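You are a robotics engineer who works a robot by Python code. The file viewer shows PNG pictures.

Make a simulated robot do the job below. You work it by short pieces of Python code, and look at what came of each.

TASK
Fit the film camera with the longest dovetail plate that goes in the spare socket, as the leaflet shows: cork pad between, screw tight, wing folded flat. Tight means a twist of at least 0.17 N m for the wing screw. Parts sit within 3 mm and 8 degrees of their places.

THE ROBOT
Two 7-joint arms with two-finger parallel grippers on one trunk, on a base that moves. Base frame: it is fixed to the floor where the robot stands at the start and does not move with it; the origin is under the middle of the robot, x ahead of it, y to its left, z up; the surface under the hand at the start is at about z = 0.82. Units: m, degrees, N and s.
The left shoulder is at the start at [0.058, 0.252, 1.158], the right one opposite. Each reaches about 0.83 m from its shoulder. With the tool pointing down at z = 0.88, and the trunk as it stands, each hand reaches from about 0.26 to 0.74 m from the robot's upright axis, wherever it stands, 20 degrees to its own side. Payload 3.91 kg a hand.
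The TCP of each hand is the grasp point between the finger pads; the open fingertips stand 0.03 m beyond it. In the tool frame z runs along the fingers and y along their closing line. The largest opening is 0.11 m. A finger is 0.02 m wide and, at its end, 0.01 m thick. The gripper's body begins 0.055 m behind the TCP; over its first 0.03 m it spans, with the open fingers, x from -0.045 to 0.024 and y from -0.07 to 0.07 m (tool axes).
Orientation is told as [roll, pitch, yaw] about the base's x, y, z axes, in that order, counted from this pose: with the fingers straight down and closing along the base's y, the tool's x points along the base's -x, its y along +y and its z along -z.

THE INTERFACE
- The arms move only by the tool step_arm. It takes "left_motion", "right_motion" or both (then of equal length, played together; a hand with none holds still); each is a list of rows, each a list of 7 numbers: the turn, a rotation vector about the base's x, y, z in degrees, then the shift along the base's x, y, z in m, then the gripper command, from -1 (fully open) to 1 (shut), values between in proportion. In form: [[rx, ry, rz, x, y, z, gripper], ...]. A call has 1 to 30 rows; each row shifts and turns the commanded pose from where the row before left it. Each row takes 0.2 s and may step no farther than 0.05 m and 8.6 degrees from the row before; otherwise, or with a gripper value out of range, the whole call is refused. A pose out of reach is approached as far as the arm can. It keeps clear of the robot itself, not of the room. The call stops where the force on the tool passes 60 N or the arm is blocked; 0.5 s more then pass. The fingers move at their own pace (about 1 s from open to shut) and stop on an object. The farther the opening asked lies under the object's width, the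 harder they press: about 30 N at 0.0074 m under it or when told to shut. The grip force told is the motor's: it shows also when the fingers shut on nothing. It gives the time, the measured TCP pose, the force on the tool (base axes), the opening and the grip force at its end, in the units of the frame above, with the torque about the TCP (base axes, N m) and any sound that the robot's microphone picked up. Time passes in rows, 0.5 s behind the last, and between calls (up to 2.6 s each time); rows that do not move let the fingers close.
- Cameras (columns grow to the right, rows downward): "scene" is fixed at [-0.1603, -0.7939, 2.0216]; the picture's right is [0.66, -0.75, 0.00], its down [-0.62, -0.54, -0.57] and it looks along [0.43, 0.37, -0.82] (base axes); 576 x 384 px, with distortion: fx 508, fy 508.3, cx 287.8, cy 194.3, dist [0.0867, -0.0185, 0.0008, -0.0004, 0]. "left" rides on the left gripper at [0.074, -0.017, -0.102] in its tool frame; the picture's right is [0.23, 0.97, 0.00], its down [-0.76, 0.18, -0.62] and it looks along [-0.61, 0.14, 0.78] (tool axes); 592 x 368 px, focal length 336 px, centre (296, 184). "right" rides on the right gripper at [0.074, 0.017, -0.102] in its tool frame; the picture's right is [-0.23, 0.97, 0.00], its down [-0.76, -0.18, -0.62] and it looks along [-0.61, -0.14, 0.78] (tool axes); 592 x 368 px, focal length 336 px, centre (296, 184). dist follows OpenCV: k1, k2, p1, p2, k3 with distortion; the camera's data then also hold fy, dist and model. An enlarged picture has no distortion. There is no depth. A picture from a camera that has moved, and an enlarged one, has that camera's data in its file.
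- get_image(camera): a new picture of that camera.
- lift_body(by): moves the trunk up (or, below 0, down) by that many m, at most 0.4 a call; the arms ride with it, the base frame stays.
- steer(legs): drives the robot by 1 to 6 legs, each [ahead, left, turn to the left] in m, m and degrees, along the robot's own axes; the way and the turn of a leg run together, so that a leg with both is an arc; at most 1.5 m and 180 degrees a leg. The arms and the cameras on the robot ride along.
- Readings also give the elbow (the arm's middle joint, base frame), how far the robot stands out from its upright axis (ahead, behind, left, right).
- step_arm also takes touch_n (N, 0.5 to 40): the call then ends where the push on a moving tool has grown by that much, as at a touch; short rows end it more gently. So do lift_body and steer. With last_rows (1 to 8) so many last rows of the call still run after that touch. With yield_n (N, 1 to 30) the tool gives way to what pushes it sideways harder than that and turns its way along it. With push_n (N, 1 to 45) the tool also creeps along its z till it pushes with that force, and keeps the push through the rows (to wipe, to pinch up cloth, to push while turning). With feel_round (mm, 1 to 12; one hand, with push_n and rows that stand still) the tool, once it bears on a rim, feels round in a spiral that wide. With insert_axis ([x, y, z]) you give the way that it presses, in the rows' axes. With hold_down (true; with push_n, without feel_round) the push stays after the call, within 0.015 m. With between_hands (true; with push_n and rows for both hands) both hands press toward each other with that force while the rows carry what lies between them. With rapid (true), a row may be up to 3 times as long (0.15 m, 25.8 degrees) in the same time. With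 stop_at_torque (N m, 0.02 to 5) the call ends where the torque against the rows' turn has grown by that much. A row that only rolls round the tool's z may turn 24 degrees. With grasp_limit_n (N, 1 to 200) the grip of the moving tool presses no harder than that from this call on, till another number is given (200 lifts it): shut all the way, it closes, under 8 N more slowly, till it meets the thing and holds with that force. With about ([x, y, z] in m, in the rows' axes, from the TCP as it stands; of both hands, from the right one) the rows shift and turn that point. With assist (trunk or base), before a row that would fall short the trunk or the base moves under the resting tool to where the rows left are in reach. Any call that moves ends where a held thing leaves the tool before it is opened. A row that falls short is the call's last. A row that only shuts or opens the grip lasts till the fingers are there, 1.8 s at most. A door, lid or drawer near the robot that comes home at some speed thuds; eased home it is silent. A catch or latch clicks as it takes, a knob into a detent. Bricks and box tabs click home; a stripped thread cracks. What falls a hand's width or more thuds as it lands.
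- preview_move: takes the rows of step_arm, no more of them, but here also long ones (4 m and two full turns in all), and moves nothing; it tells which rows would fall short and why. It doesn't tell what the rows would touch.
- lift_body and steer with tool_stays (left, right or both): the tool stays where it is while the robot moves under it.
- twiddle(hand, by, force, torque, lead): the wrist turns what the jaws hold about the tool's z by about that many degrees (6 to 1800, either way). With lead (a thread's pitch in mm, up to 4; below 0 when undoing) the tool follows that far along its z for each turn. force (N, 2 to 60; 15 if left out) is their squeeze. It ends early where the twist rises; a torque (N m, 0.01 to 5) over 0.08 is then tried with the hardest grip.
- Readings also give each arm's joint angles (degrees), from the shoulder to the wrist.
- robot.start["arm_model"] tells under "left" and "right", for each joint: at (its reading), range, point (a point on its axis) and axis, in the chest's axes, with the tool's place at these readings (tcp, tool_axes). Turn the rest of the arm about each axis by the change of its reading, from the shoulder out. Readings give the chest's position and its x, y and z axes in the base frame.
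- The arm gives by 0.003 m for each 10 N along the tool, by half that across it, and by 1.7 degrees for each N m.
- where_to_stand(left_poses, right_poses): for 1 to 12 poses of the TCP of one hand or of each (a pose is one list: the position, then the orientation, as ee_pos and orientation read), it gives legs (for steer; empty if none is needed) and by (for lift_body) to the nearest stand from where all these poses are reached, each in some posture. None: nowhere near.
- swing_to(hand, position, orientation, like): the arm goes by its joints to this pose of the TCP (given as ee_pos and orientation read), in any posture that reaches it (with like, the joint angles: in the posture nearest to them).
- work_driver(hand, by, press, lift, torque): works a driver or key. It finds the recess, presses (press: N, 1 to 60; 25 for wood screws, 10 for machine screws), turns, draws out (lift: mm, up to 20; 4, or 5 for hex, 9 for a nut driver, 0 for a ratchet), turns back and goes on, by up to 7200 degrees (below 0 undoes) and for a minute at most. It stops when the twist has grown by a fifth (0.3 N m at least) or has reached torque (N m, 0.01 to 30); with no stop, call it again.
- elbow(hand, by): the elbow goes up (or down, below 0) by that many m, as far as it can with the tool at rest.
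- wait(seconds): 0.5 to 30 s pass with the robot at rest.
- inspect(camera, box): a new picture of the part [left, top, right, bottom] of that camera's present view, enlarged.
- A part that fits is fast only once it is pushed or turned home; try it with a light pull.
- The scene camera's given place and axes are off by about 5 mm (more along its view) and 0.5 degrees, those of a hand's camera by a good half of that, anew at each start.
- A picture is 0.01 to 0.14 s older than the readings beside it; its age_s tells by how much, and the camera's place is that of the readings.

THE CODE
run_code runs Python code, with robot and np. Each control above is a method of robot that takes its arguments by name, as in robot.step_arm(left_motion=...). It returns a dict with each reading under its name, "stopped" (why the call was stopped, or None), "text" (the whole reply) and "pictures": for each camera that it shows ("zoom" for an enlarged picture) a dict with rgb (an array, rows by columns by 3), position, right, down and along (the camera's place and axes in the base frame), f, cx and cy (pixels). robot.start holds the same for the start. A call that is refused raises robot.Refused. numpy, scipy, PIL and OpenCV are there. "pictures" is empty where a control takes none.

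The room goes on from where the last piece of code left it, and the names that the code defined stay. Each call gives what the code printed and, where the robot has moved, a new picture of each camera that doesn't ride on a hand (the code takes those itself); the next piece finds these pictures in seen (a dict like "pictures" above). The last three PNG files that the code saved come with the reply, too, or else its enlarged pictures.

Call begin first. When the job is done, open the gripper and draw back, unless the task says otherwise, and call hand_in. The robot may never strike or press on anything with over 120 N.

Request:
begin()

```text
The code runs in /workdir/runs/start0.
time: 0.0
left_ee_pos: [0.3395, 0.1353, 1.1079]
left_orientation: [0.1, 0.0, 0.0]
left_force: [-0.2, -0.1, 0.4]
left_ft_torque: [-0.03, 0.03, -0.02]
left_opening: 0.11
left_grasp_force: 0.0
left_joint angles: [129.6, 38.7, -77.6, 128.0, 112.9, -99.4, 92.5]
left_elbow: [0.3251, 0.4336, 1.2355]
right_ee_pos: [0.261, -0.1451, 1.1948]
right_orientation: [-0.1, 0.1, -0.1]
right_force: [0.0, -0.6, 0.3]
right_ft_torque: [-0.02, 0.03, 0.01]
right_opening: 0.11
right_grasp_force: 0.0
right_joint angles: [126.2, 30.7, -50.0, 130.6, -49.1, 115.2, -66.8]
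right_elbow: [0.3452, -0.4017, 1.2346]
trunk travel left (down, up): [-0.42, 0.094]
robot x, y, heading: [-0.0005, -0.0008, 0.1]
stands out: [0.423, 0.282, 0.506, 0.478]
chest position: [0.0393, 0.0005, 1.1671]
chest axes: [[0.9087, 0.0, -0.4174], [0.0, 1.0, 0.0], [0.4174, 0.0, 0.9087]]
at 0 s; pictures: scene
```

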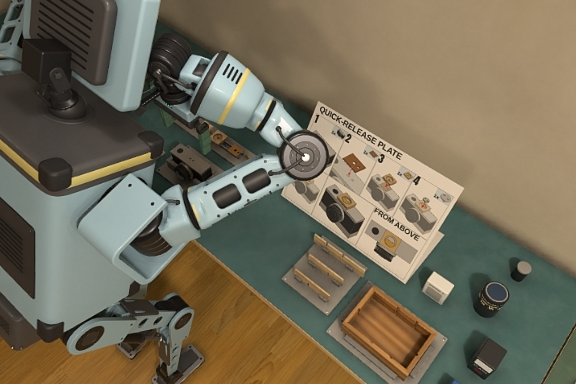

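```python
from PIL import Image
import json
def save(p,name,scale=1):
    im=Image.fromarray(np.asarray(p['rgb']).astype(np.uint8))
    if scale!=1: im=im.resize((int(im.width*scale),int(im.height*scale)),Image.LANCZOS)
    im.save(name)
print(robot.start.keys())
print(robot.start['arm_model'])
r=robot.get_image(camera='left'); print(r['text']); save(r['pictures']['left'],'l.png',2)
r=robot.get_image(camera='right'); save(r['pictures']['right'],'r.png',2)
r=robot.inspect(camera='scene',box=[280,90,480,290]); print(r['pictures'].keys(), r['pictures']['zoom']['rgb'].shape); save(r['pictures']['zoom'],'z.png',1)
```

```text
dict_keys(['stopped', 'text', 'time', 'left_ee_pos', 'left_orientation', 'left_force', 'left_ft_torque', 'left_opening', 'left_grasp_force', 'left_joint angles', 'left_elbow', 'right_ee_pos', 'right_orientation', 'right_force', 'right_ft_torque', 'right_opening', 'right_grasp_force', 'right_joint angles', 'right_elbow', 'trunk travel left (down, up)', 'robot x, y, heading', 'stands out', 'chest position', 'chest axes', 'pictures', 'arm_model'])
{'left': {'at': [129.62, 38.69, -77.61, 128.04, 112.89, -99.41, 92.53], 'range': [[-66.0, 170.0], [-23.0, 147.0], [-147.0, 147.0], [2.0, 144.0], [-164.0, 164.0], [-115.0, 115.0], [-172.0, 172.0]], 'point': [[0.02, 0.182, 0.0], [0.02, 0.252, 0.0], [0.08, 0.3144, 0.0497], [0.2301, 0.4372, 0.1823], [0.2398, 0.341, 0.2171], [0.2173, 0.1351, 0.2443], [0.2403, 0.1351, 0.1943]], 'axis': [[0.0, -1.0, 0.0], [-0.6377, 0.0, 0.7702], [-0.6012, -0.6251, -0.4978], [0.7262, -0.1675, -0.6667], [0.1079, 0.9856, -0.1301], [-0.908, 0.0444, -0.4167], [-0.4171, -0.0003, 0.9089]], 'slides': [False, False, False, False, False, False, False], 'tcp': [0.2966, 0.1351, 0.0716], 'tool_axes': [[-0.9089, 0.0003, -0.4171], [0.0001, 1.0, 0.0004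], [0.4171, 0.0003, -0.9089]]}, 'right': {'at': [126.15, 30.72, -49.96, 130.61, -49.09, 115.16, -66.82], 'range': [[-66.0, 170.0], [-23.0, 147.0], [-147.0, 147.0], [2.0, 144.0], [-164.0, 164.0], [-115.0, 115.0], [-172.0, 172.0]], 'point': [[0.02, -0.182, 0.0], [0.02, -0.252, 0.0], [0.0893, -0.303, 0.0506], [0.2491, -0.4023, 0.1913], [0.2145, -0.3193, 0.241], [0.11, -0.1454, 0.291], [0.1329, -0.1454, 0.241]], 'axis': [[0.0, -1.0, 0.0], [0.5899, 0.0, -0.8074], [0.6941, -0.5109, 0.5071], [-0.717, -0.553, 0.4243], [-0.5001, 0.8322, 0.2394], [-0.8365, -0.3928, -0.3821], [0.4153, 0.0004, -0.9097]], 'slides': [False, False, False, False, False, False, False], 'tcp': [0.1889, -0.1453, 0.1182], 'tool_axes': [[-0.9097, 0.001, -0.4153], [0.0007, 1.0, 0.0008], [0.4153, 0.0004, -0.9097]]}}
taken
dict_keys(['zoom']) (384, 576, 3)
at 0 s; pictures: l.png, r.png, z.png
```

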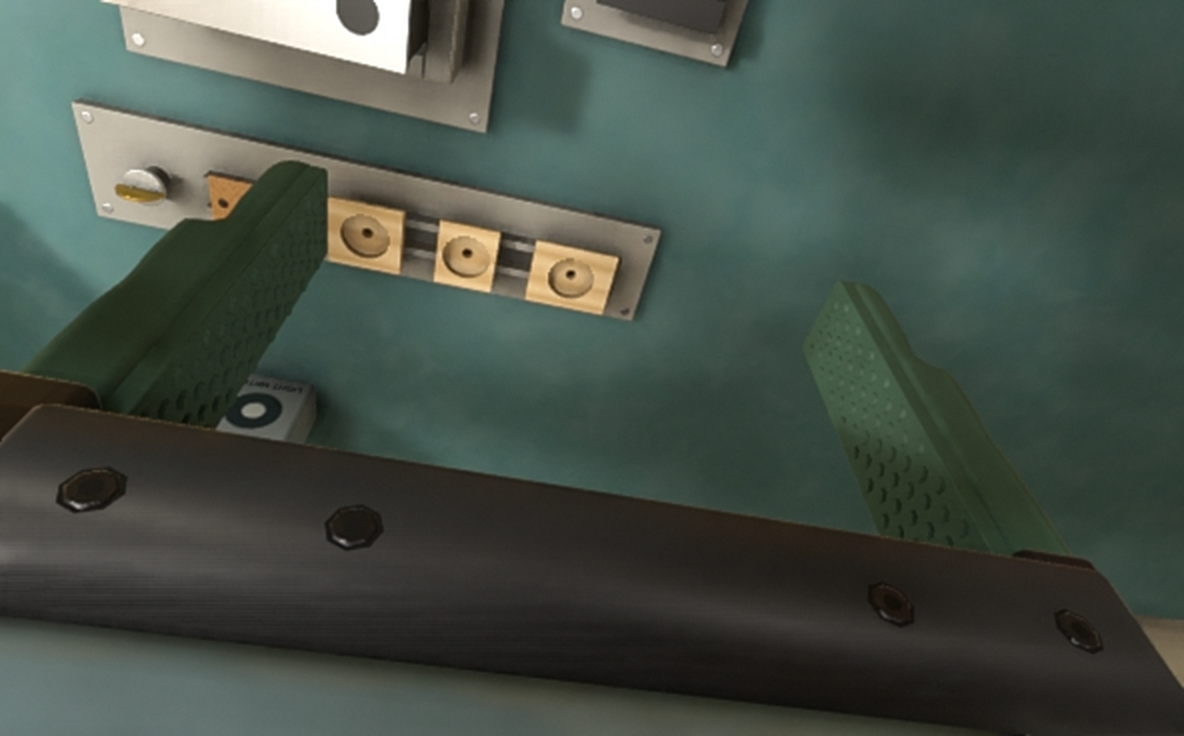

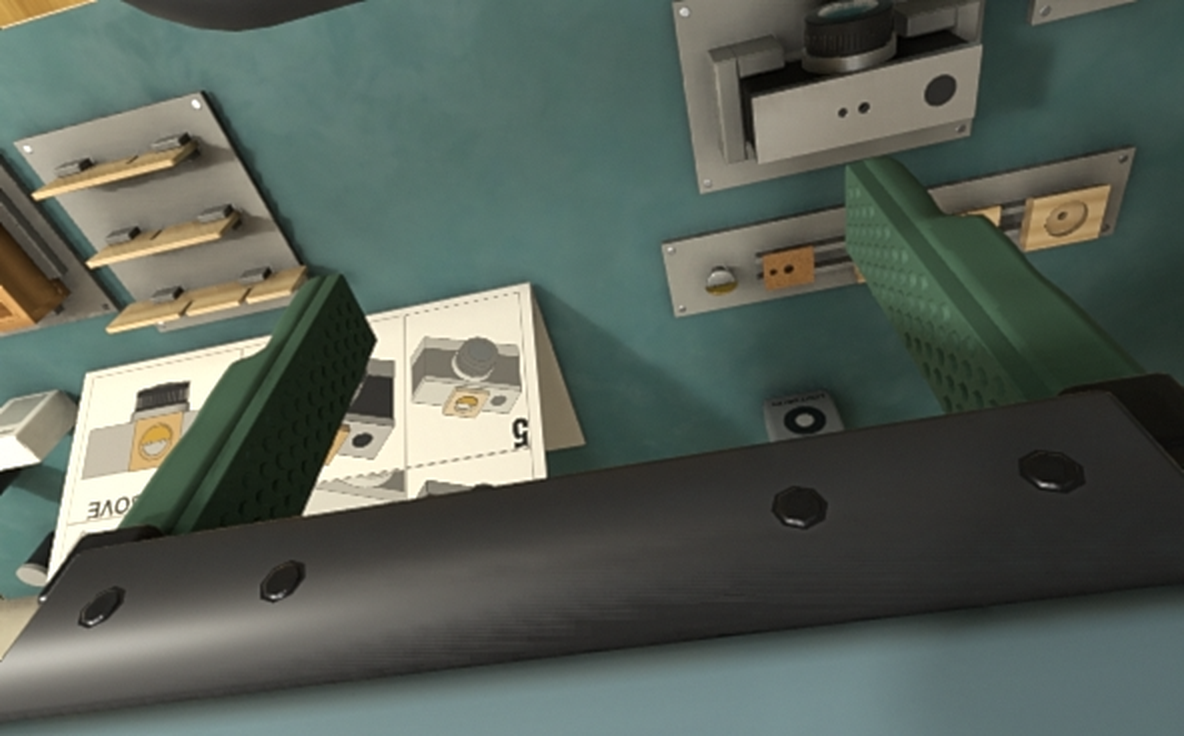

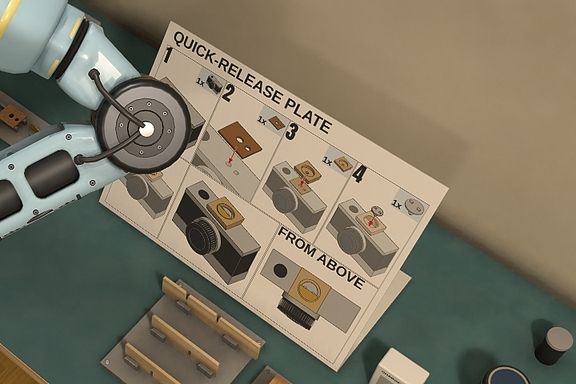

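```python
def zoom(cam,box,name,rot=False,scale=2):
    r=robot.inspect(camera=cam,box=box); p=r['pictures']['zoom']
    im=Image.fromarray(np.asarray(p['rgb']).astype(np.uint8))
    im=im.resize((int(im.width*scale),int(im.height*scale)),Image.LANCZOS)
    if rot: im=im.rotate(180)
    im.save(name); return p
p=zoom('scene',[320,125,416,189],'a.png'); print({k:v for k,v in p.items() if k!='rgb'})
p=zoom('scene',[360,160,456,235],'b.png')
p=zoom('scene',[315,185,435,275],'c.png')
```

```text
{'position': array([-0.1603, -0.7939,  2.0216]), 'right': array([ 0.6567, -0.7542,  0.    ]), 'down': array([-0.6219, -0.5416, -0.5656]), 'along': array([ 0.4265,  0.3714, -0.8247]), 'f': 3054.8, 'cx': -192.3, 'cy': 415.7, 'age_s': 0.068}
at 0 s; pictures: a.png, b.png, c.png
```

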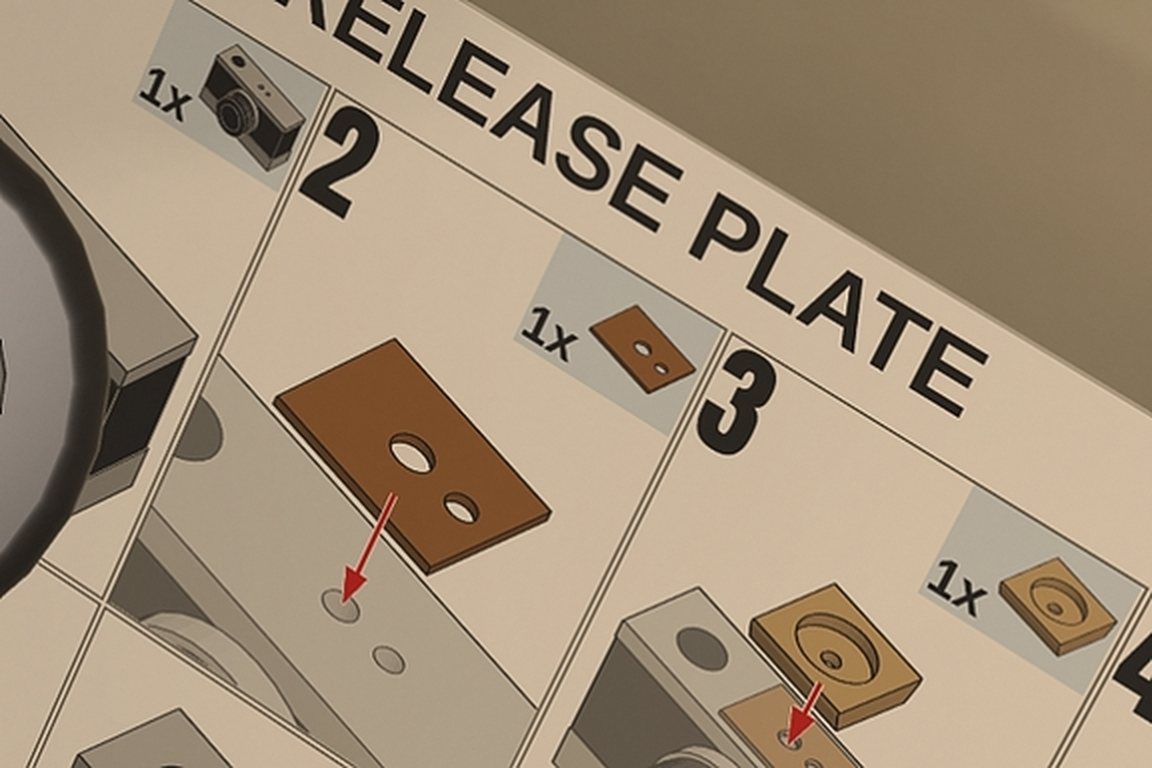

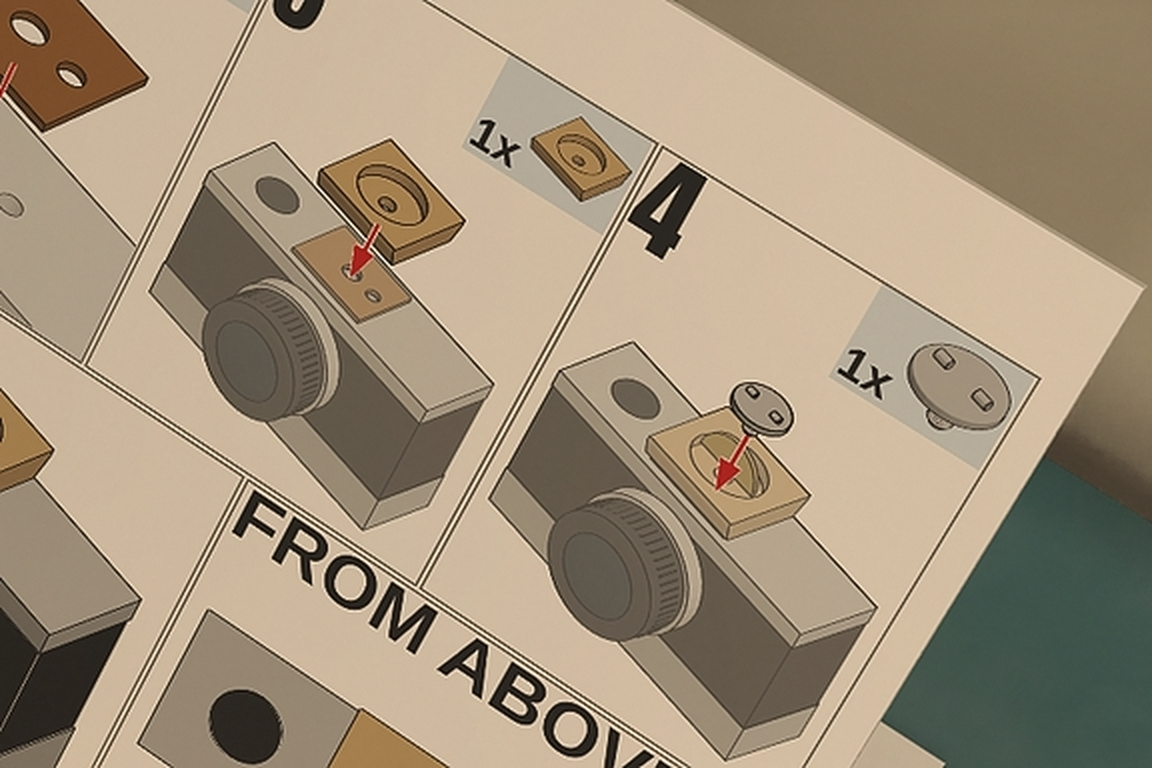

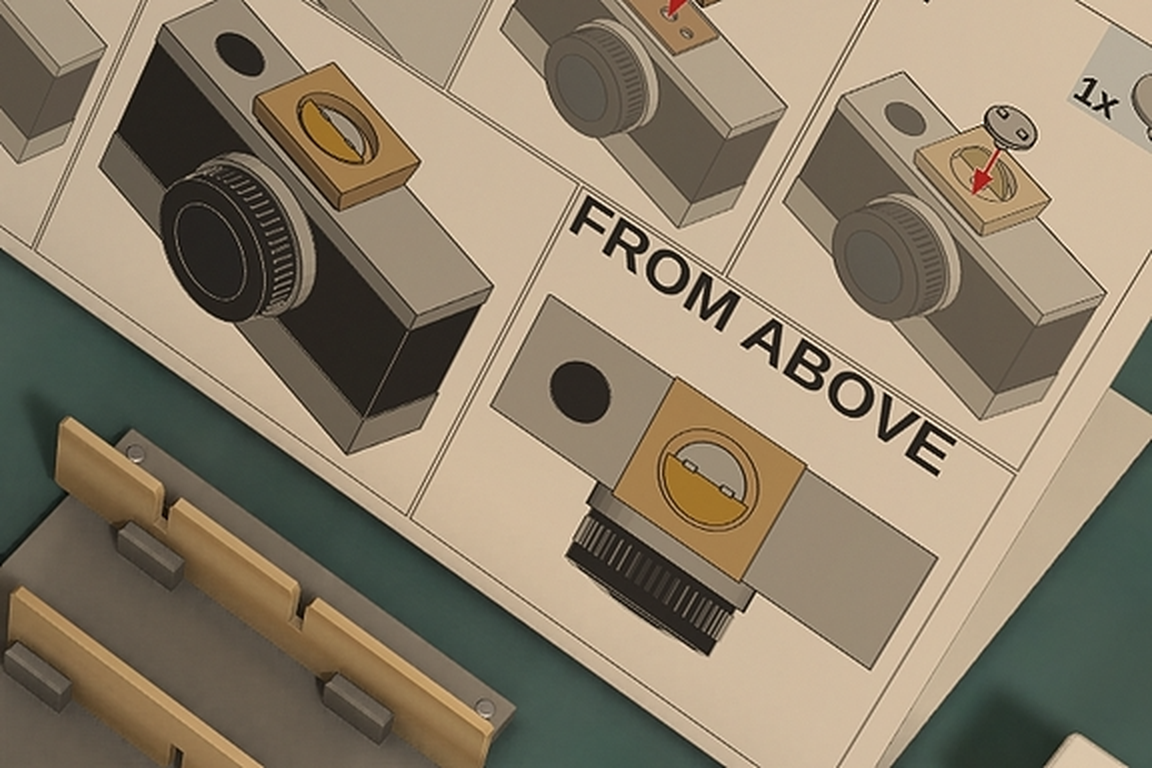

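```python
p=zoom('left',[130,70,340,190],'a.png',rot=True); print({k:v for k,v in p.items() if k!='rgb'})
p=zoom('right',[330,0,510,120],'b.png',rot=True)
p=zoom('scene',[140,100,270,200],'c.png')
```

```text
{'position': array([0.2664, 0.1181, 1.209 ]), 'right': array([-2.262e-01,  9.741e-01,  4.000e-04]), 'down': array([0.761 , 0.1764, 0.6242]), 'along': array([ 0.6079,  0.1415, -0.7813]), 'f': 945.8, 'cx': 468.0, 'cy': 336.2, 'age_s': 0.04}
at 0 s; pictures: a.png, b.png, c.png
```

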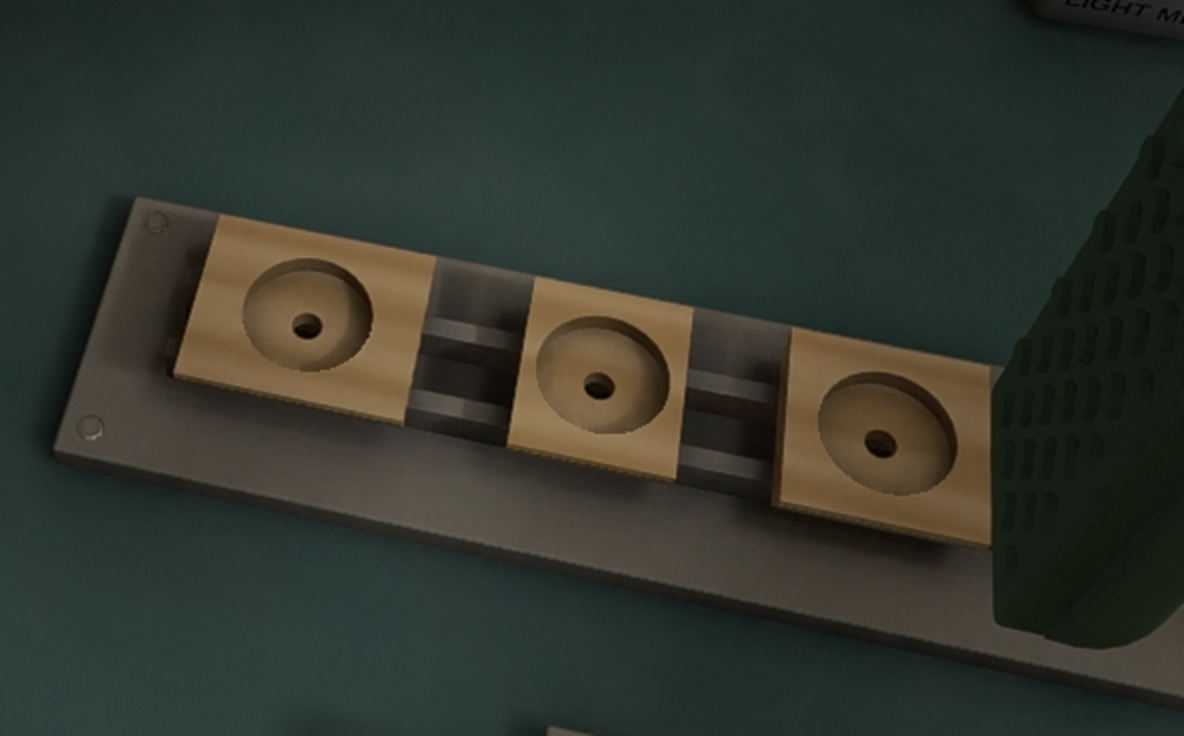

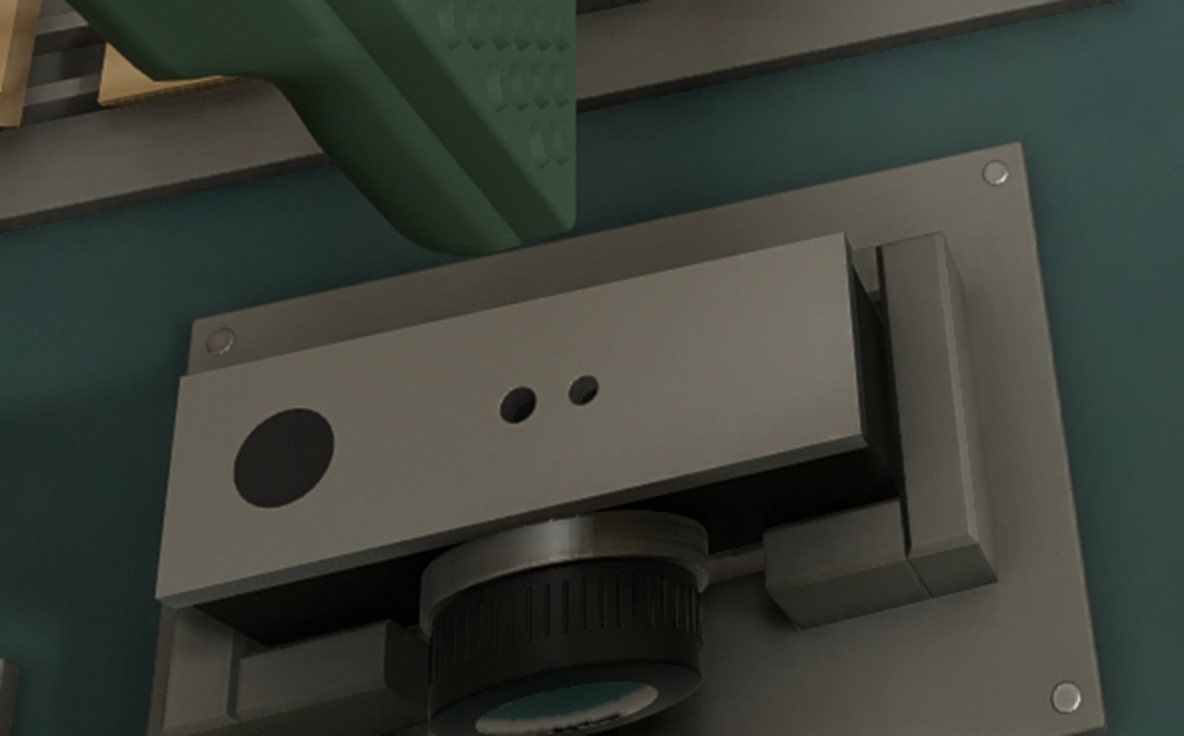

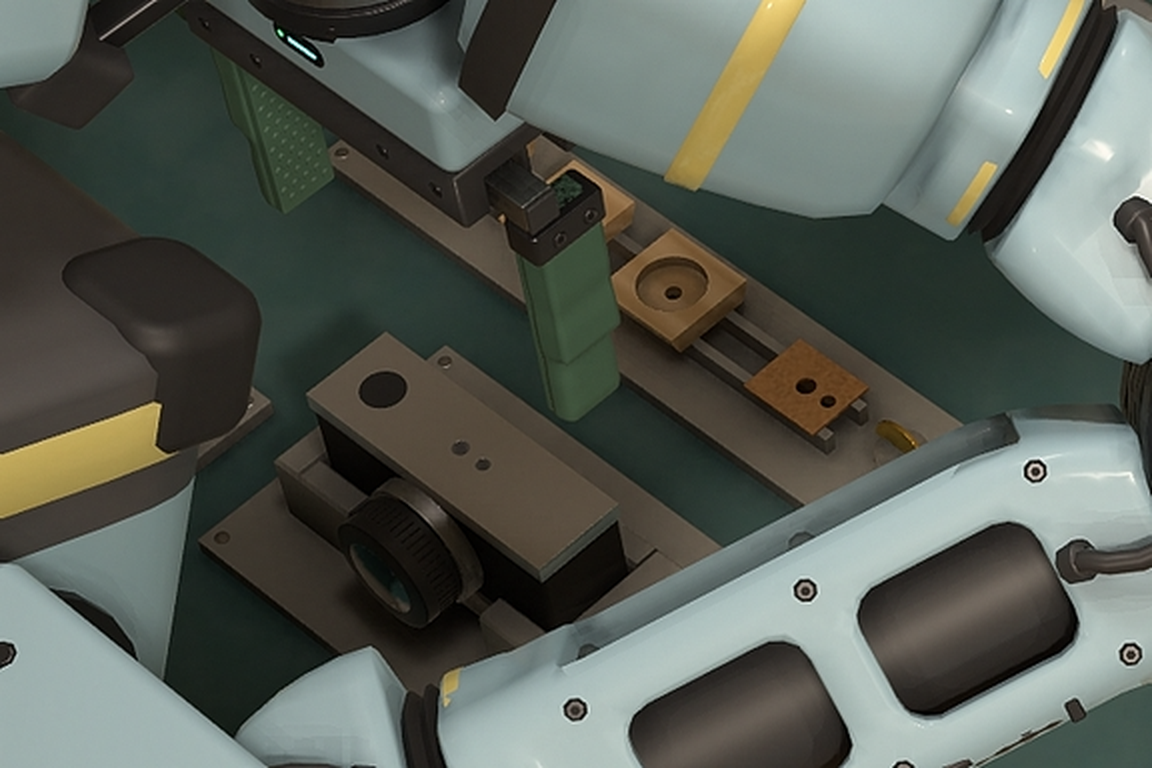

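```python
from scipy.spatial.transform import Rotation as Rot
import cv2
R0=np.diag([-1.,1,-1])
def Rof(o): return Rot.from_euler('xyz',o,degrees=True).as_matrix()@R0
def oof(R): return Rot.from_matrix(R@R0.T).as_euler('xyz',degrees=True)
S={'last':robot.start}
G={'left':-1.0,'right':-1.0}
def upd(r):
    if 'left_ee_pos' in r and 'right_ee_pos' in r: S['last']=r
    else: S['last']={**S['last'],**r}
    return r
def pose(h):
    r=S['last']; return np.array(r[h+'_ee_pos'],float),np.array(r[h+'_orientation'],float)
def rep(r,h):
    print(h,'t',r.get('time'),'pos',r[h+'_ee_pos'],'ori',r[h+'_orientation'],'F',r[h+'_force'],'T',r[h+'_ft_torque'],'open',r[h+'_opening'],'gf',r[h+'_grasp_force'],'stopped',r['stopped'])
    for line in r['text'].split('\n'):
        if not any(line.startswith(k) for k in ['left_','right_','time','trunk','robot x','stands out','chest']): print('   >',line)
def rows_to(h,pos=None,ori=None,g=None,step=0.03,dstep=7,n=None):
    p,o=pose(h)
    pos=p if pos is None else np.array(pos,float); ori=o if ori is None else np.array(ori,float)
    if g is None: g=G[h]
    d=pos-p; rv=Rot.from_matrix(Rof(ori)@Rof(o).T).as_rotvec(degrees=True)
    if n is None: n=max(1,int(np.ceil(np.linalg.norm(d)/step)),int(np.ceil(np.linalg.norm(rv)/dstep)))
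    return [list(map(float,list(rv/n)+list(d/n)+[g])) for _ in range(n)]
def step(h,rows,quiet=False,**kw):
    r=upd(robot.step_arm(**{h+'_motion':rows},**kw)); G[h]=rows[-1][6]
    if not quiet: rep(r,h)
    return r
def go(h,pos=None,ori=None,g=None,step_=0.03,dstep=7,n=None,quiet=False,**kw):
    rows=rows_to(h,pos,ori,g,step_,dstep,n)
    while rows:
        r=step(h,rows[:30],quiet,**kw); rows=rows[30:]
        if r['stopped']: break
    return r
def prev(h,pos,ori):
    r=robot.preview_move(**{h+'_motion':rows_to(h,pos,ori,step=0.05,dstep=8.5)}); print(r['text'])
def shot(cam,name=None,rot=True,scale=2):
    p=robot.get_image(camera=cam)['pictures'][cam]
    if name:
        im=Image.fromarray(np.asarray(p['rgb']).astype(np.uint8)); im=im.resize((int(im.width*scale),int(im.height*scale)),Image.LANCZOS)
        if rot: im=im.rotate(180)
        im.save(name)
    return p
def ray(p,u,v):
    d=np.array(p['along'])+np.array(p['right'])*(u-p['cx'])/p['f']+np.array(p['down'])*(v-p['cy'])/p['f']
    return np.array(p['position'],float),d/np.linalg.norm(d)
def onz(p,u,v,z):
    o,d=ray(p,u,v); return o+d*(z-o[2])/d[2]
def proj(p,X):
    X=np.asarray(X,float)-np.array(p['position']); zc=X@np.array(p['along'])
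    return np.stack([p['cx']+p['f']*(X@np.array(p['right']))/zc,p['cy']+p['f']*(X@np.array(p['down']))/zc],-1)
def tri(obs):
    A=np.zeros((3,3));b=np.zeros(3);rs=[]
    for p,u,v in obs:
        o,d=ray(p,u,v);M=np.eye(3)-np.outer(d,d);A+=M;b+=M@o;rs.append((o,M))
    X=np.linalg.solve(A,b); return X,[float(np.linalg.norm(M@(X-o))) for o,M in rs]
prev('left',[0.33,0.16,1.05],[0,25,0])
```

```text
every row is in reach
at 0 s; pictures: scene
```

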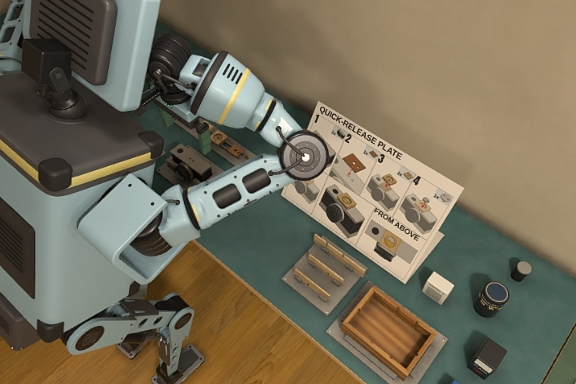

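```python
r=go('left',[0.33,0.16,1.05],[0,25,0])
pL1=shot('left','a.png')
```

```text
left t 1.3 pos [0.3291, 0.1591, 1.0493] ori [-0.3, 24.9, 0.0] F [0.3, -0.5, -0.5] T [-0.03, 0.0, 0.0] open 0.11 gf 0.0 stopped None
   > left joints allow a turn about the tool's z of: [260.0, -120.0]
at 1 s; pictures: scene, a.png
```

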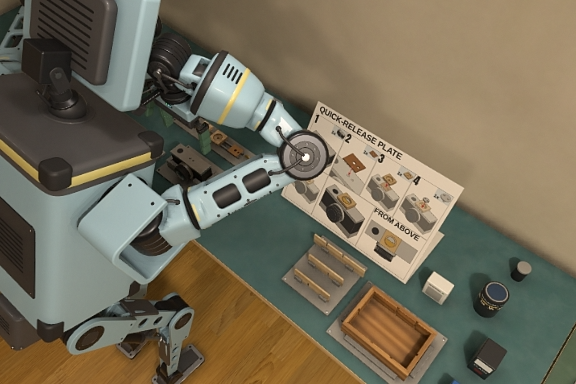

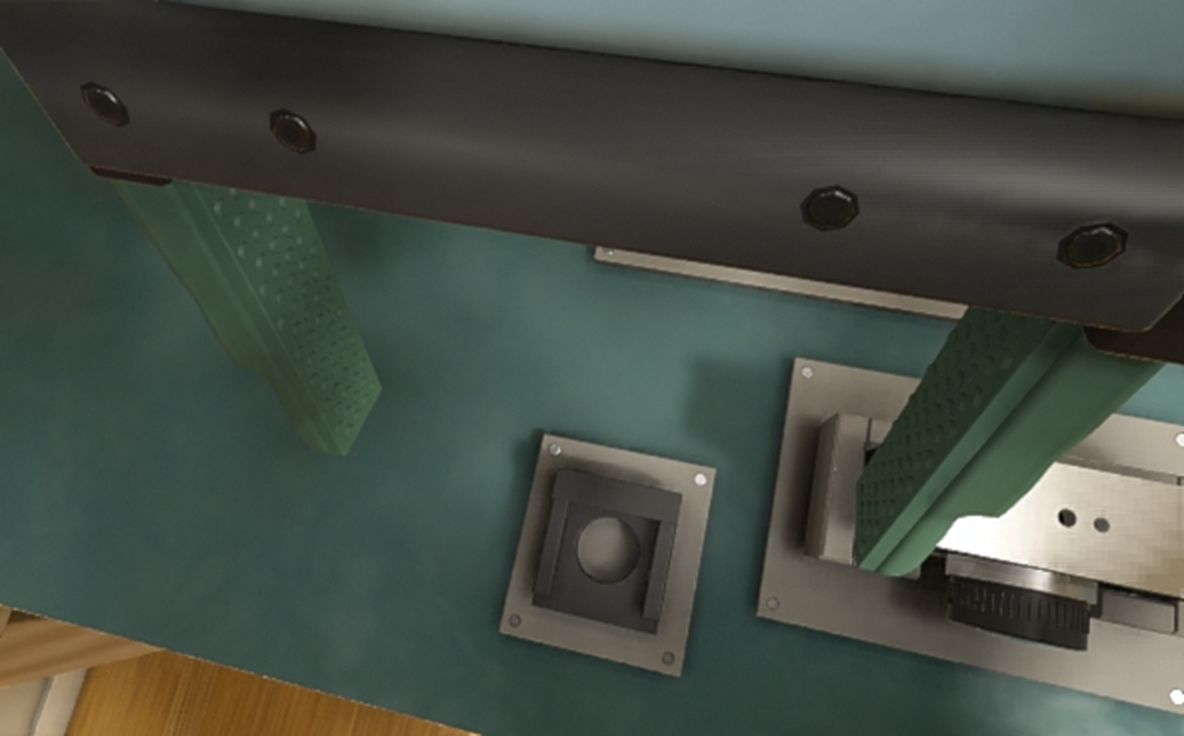

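```python
def zshot(cam,center,halfw,name=None,rot=True,scale=2):
    # center: world point
    p=shot(cam); u,v=proj(p,center); H,W=p['rgb'].shape[:2]
    hh=halfw*H/W
    u=min(max(u,halfw),W-halfw); v=min(max(v,hh),H-hh)
    q=robot.inspect(camera=cam,box=[int(round(x)) for x in [u-halfw,v-hh,u+halfw,v+hh]])['pictures']['zoom']
    if name: show(q,name,rot,scale)
    return q
def show(q,name,rot=True,scale=2,gain=None):
    a=np.asarray(q['rgb']).astype(float)
    if gain is None: gain=max(1,min(3,235/np.percentile(a,99.5)))
    a=np.clip(a*gain,0,255)
    im=Image.fromarray(a.astype(np.uint8)); im=im.resize((int(im.width*scale),int(im.height*scale)),Image.LANCZOS)
    if rot: im=im.rotate(180)
    im.save(name)
def un(q,x,y,rot=True,scale=2):
    # displayed px -> native px (centre convention: pixel edges at integers)
    H,W=q['rgb'].shape[:2]
    return (q,W-x/scale,H-y/scale) if rot else (q,x/scale,y/scale)
c=onz(*un(pL1,608,550),0.835); print(c)
qs1=zshot('left',c,80,'a.png')
print({k:v for k,v in qs1.items() if k!='rgb'})
```

```text
[0.29625617 0.16548588 0.835     ]
{'position': array([0.3069, 0.144 , 1.1727]), 'right': array([-0.2041,  0.9747,  0.0915]), 'down': array([0.9536, 0.1769, 0.2435]), 'along': array([ 0.2212,  0.137 , -0.9656]), 'f': 1234.6, 'cx': 325.4, 'cy': 518.9, 'age_s': 0.043}
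at 1 s; pictures: a.png
```

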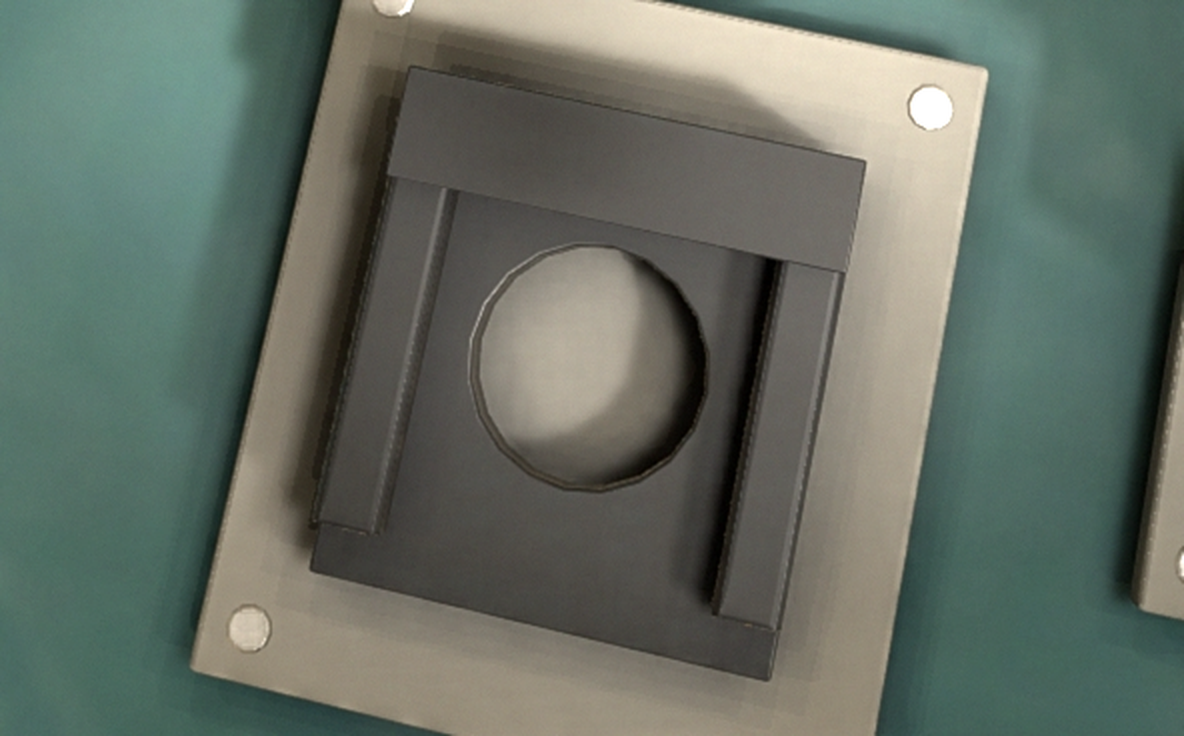

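```python
for nm,(x,y) in dict(a=(411,68),b=(866,161),c=(847,271),d=(388,176),railL=(378,533),railR=(716,615),fl=(311,571),fr=(770,680)).items():
    print(nm,onz(*un(qs1,x,y),0.84).round(4))
prev('left',[0.27,0.175,0.93],[0,0,0])
prev('left',[0.29,0.175,0.95],[0,0,0])
```

```text
a [0.3297 0.1969 0.84  ]
b [0.3296 0.1351 0.84  ]
c [0.3152 0.135  0.84  ]
d [0.315  0.1969 0.84  ]
railL [0.2705 0.1882 0.84  ]
railR [0.27   0.1437 0.84  ]
fl [0.2641 0.1957 0.84  ]
fr [0.2639 0.1357 0.84  ]
left hand would fall short: row 3 (row 3: joint 4 at its end (1 is at the shoulder); short by 0.029 m and 5.0 degrees; the last pose is in reach with the trunk moved by 0.05 m; with assist the robot looks for a place from which the rows are in reach)
left hand would fall short: row 3 (row 3: joint 4 at its end (1 is at the shoulder); short by 0.01 m and 2.0 degrees; the last pose is in reach with the trunk moved by 0.05 m; with assist the robot looks for a place from which the rows are in reach)
at 1 s; pictures: scene
```

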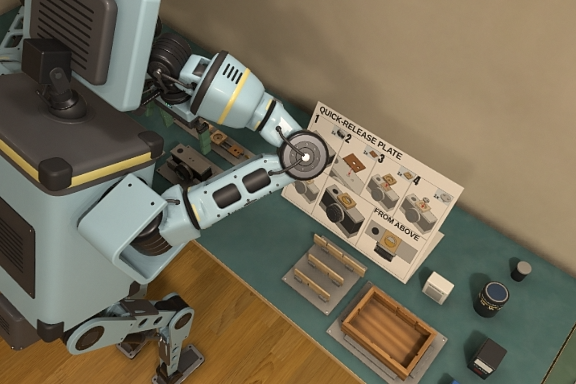

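```python
r=upd(robot.steer(legs=[[-0.11,0,0]])); print(r['text'])
```

```text
time: 2.9
left_ee_pos: [0.2196, 0.161, 1.0497]
left_orientation: [-0.3, 24.8, 0.0]
left_force: [0.0, -0.5, -0.5]
left_ft_torque: [0.02, -0.03, -0.01]
left_opening: 0.11
left_grasp_force: 0.0
left_joint angles: [117.9, 42.2, -81.8, 120.9, 122.3, -101.2, 83.5]
left_elbow: [0.2165, 0.452, 1.1744]
right_ee_pos: [0.1516, -0.1467, 1.1954]
right_orientation: [-0.1, 0.1, -0.1]
right_force: [-0.1, -0.4, -0.4]
right_ft_torque: [0.01, 0.01, -0.01]
right_opening: 0.11
right_grasp_force: 0.0
right_joint angles: [126.2, 30.7, -50.0, 130.6, -49.1, 115.2, -66.8]
right_elbow: [0.2375, -0.4015, 1.2391]
trunk travel left (down, up): [-0.42, 0.094]
robot x, y, heading: [-0.1105, -0.0009, -0.1]
stands out: [0.466, 0.283, 0.521, 0.478]
chest position: [-0.0697, -0.0007, 1.1664]
chest axes: [[0.9091, 0.0, -0.4167], [0.0, 1.0, 0.0], [0.4167, 0.0, 0.9091]]
at 3 s; pictures: scene
```

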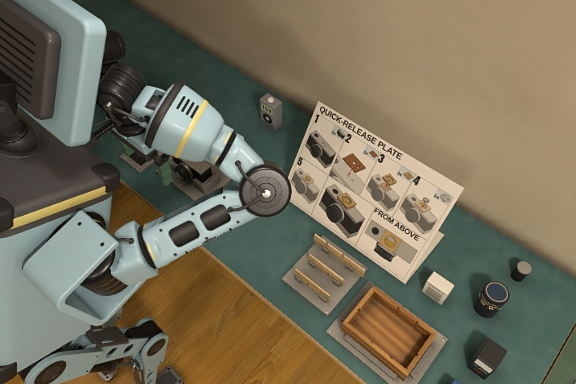

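```python
p=zoom('scene',[275,105,365,165],'a.png')
p=zoom('scene',[270,155,360,215],'b.png')
r=go('left',[0.27,0.175,0.93],[0,0,0])
qs2=zshot('left',[0.297,0.166,0.84],90,'c.png')
```

```text
left t 4.3 pos [0.2692, 0.1726, 0.9294] ori [0.0, -0.1, -0.1] F [-1.3, 0.0, -0.1] T [-0.05, -0.04, -0.01] open 0.11 gf 0.0 stopped None
   > left joints allow a turn about the tool's z of: [250.0, -90.0]
at 4 s; pictures: scene, a.png, b.png, c.png
```

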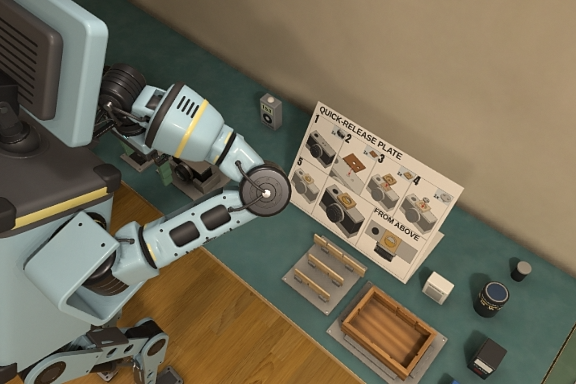

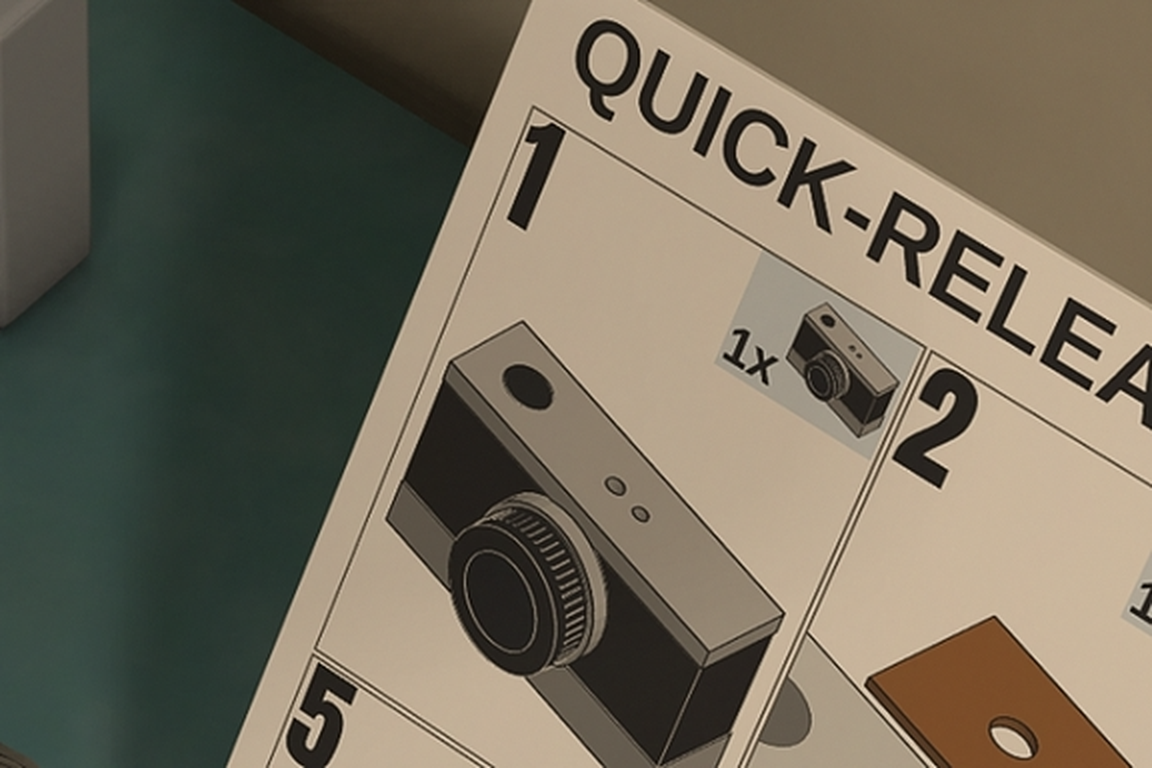

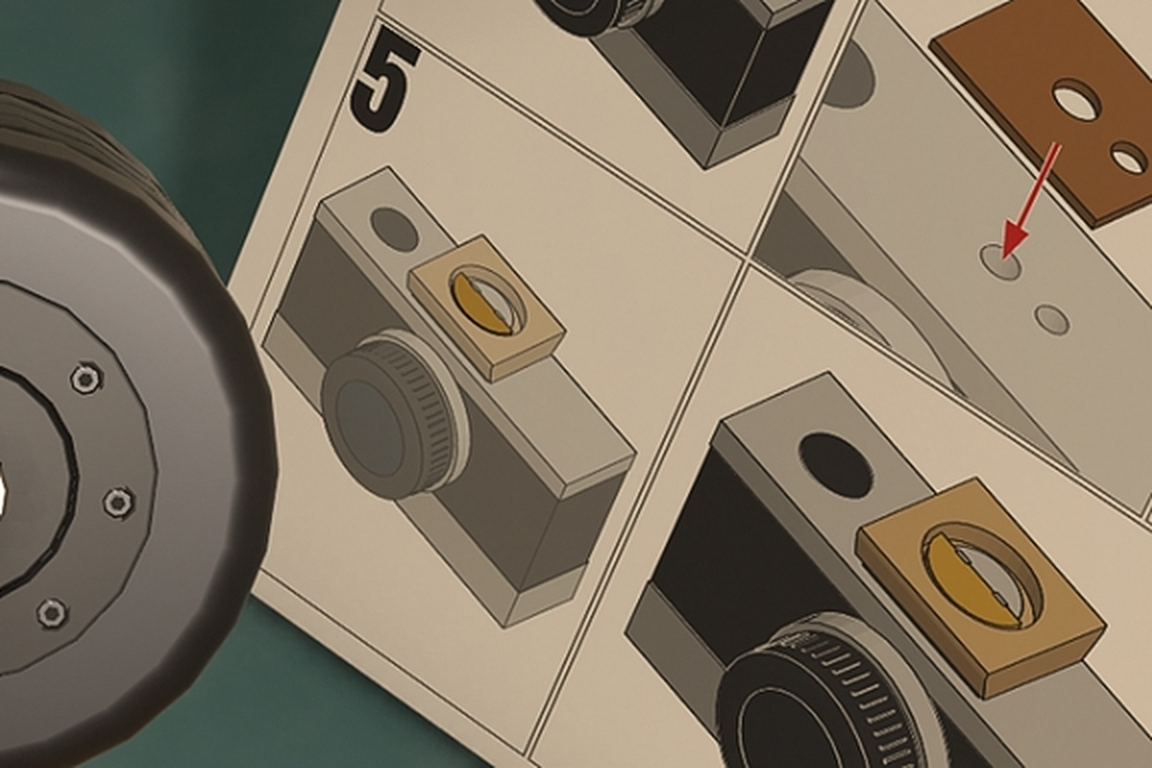

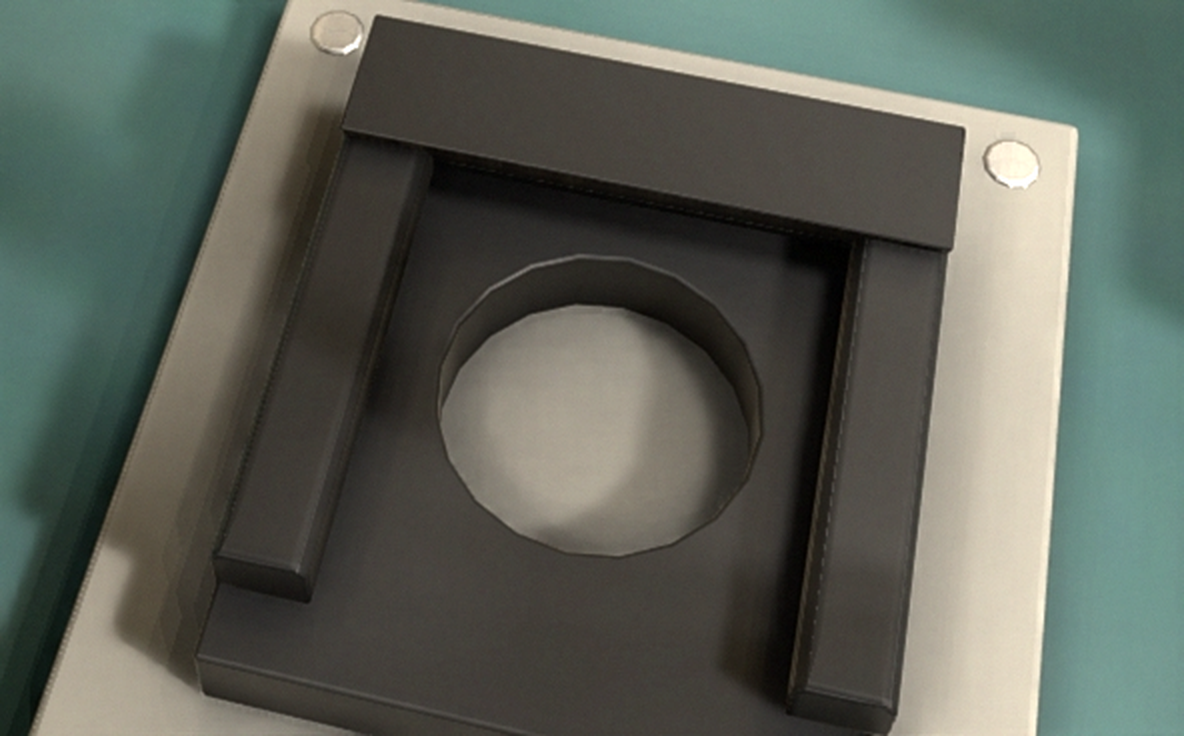

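```python
pts=dict(a=((411,68),(376,16)),b=((866,161),(965,127)),c=((847,271),(953,248)),d=((388,176),(343,128)),fl=((311,571),(197,655)),rivet=((931,107),(1012,162)))
for k,(u1,u2) in pts.items():
    X,e=tri([un(qs1,*u1),un(qs2,*u2)]); print(k,X.round(4),np.round(e,4))
for z in [0.834,0.836,0.838,0.84]:
    a=onz(*un(qs2,310,601),z); b=onz(*un(qs2,788,712),z); print(z,a.round(4),b.round(4),np.linalg.norm(a-b))
r=go('left',[0.40,0.16,0.96],[0,0,0])
pL3=shot('left','a.png')
```

```text
a [0.3293 0.1957 0.8459] [0.0003 0.0003]
b [0.3291 0.1346 0.8464] [0.0007 0.0007]
c [0.315  0.1345 0.8459] [0.0007 0.0007]
d [0.3149 0.1956 0.8458] [0.0004 0.0004]
fl [0.2635 0.1961 0.8346] [0.0004 0.0004]
rivet [0.3394 0.1267 0.8271] [0.0006 0.0006]
0.834 [0.2709 0.1871 0.834 ] [0.2708 0.1425 0.834 ] 0.044584567150063925
0.836 [0.2702 0.1868 0.836 ] [0.27   0.1427 0.836 ] 0.04413512594895442
0.838 [0.2694 0.1865 0.838 ] [0.2693 0.1428 0.838 ] 0.043685684747844886
0.84 [0.2687 0.1862 0.84  ] [0.2685 0.143  0.84  ] 0.04323624354673538
left t 5.7 pos [0.4006, 0.1609, 0.9619] ori [-0.1, 0.2, -0.1] F [0.5, -0.3, 0.8] T [-0.04, 0.01, 0.0] open 0.11 gf 0.0 stopped None
   > left joints allow a turn about the tool's z of: [230.0, -110.0]
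at 6 s; pictures: scene, a.png
```

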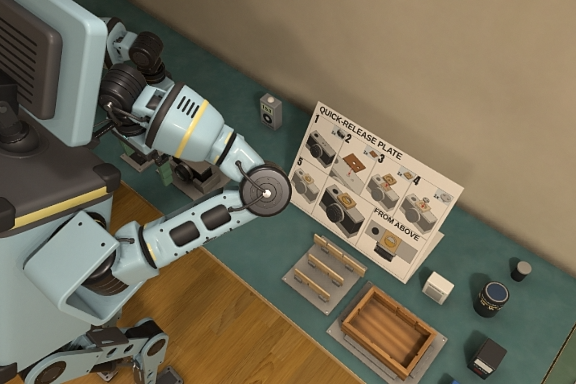

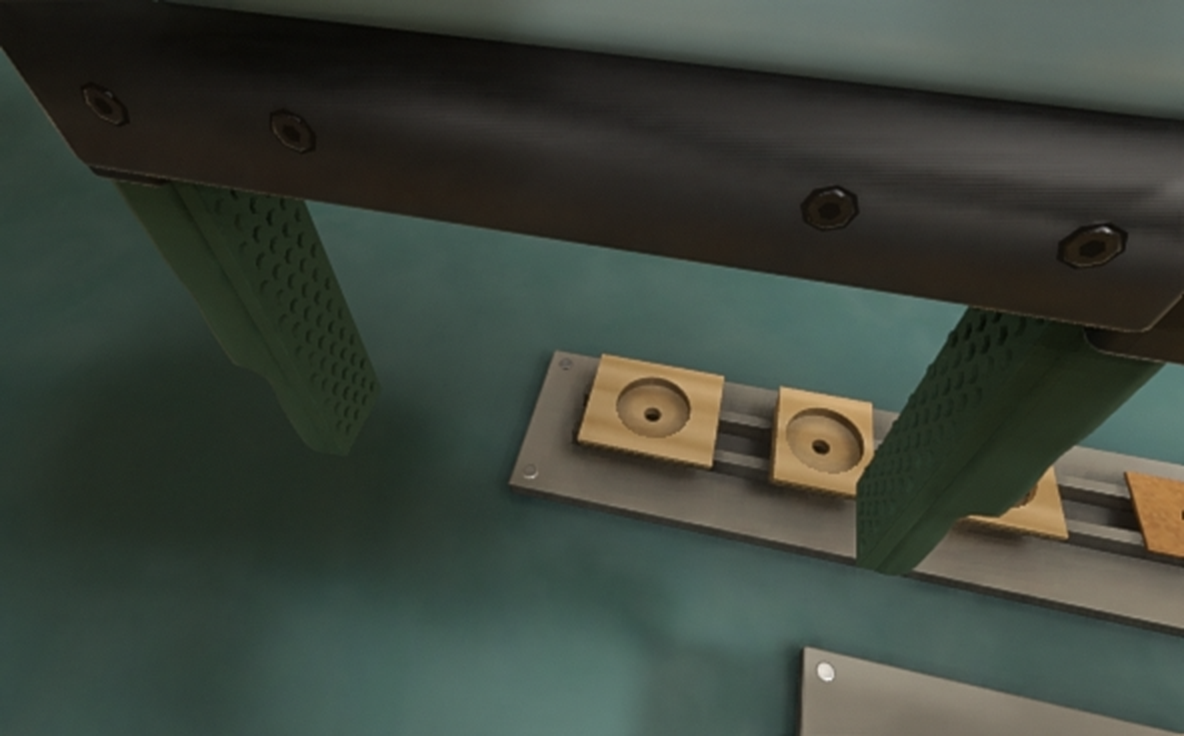

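```python
r=go('left',[0.40,0.095,0.98],[0,0,0])
qp1=zshot('left',[0.45,0.095,0.85],130,'a.png')
r=go('left',[0.47,0.095,0.98],[0,25,0])
qp2=zshot('left',[0.45,0.095,0.85],130,'b.png')
```

```text
left t 6.7 pos [0.4, 0.0946, 0.9789] ori [0.0, 0.1, -0.1] F [-0.2, 0.7, -0.1] T [-0.03, -0.03, -0.05] open 0.11 gf 0.1 stopped None
   > left joints allow a turn about the tool's z of: [240.0, -100.0]
left t 8.0 pos [0.4709, 0.0954, 0.9793] ori [0.3, 24.9, 0.4] F [0.8, 0.4, 0.7] T [0.02, 0.0, 0.0] open 0.11 gf 0.1 stopped None
   > left joints allow a turn about the tool's z of: [210.0, -130.0]
at 8 s; pictures: scene, a.png, b.png
```

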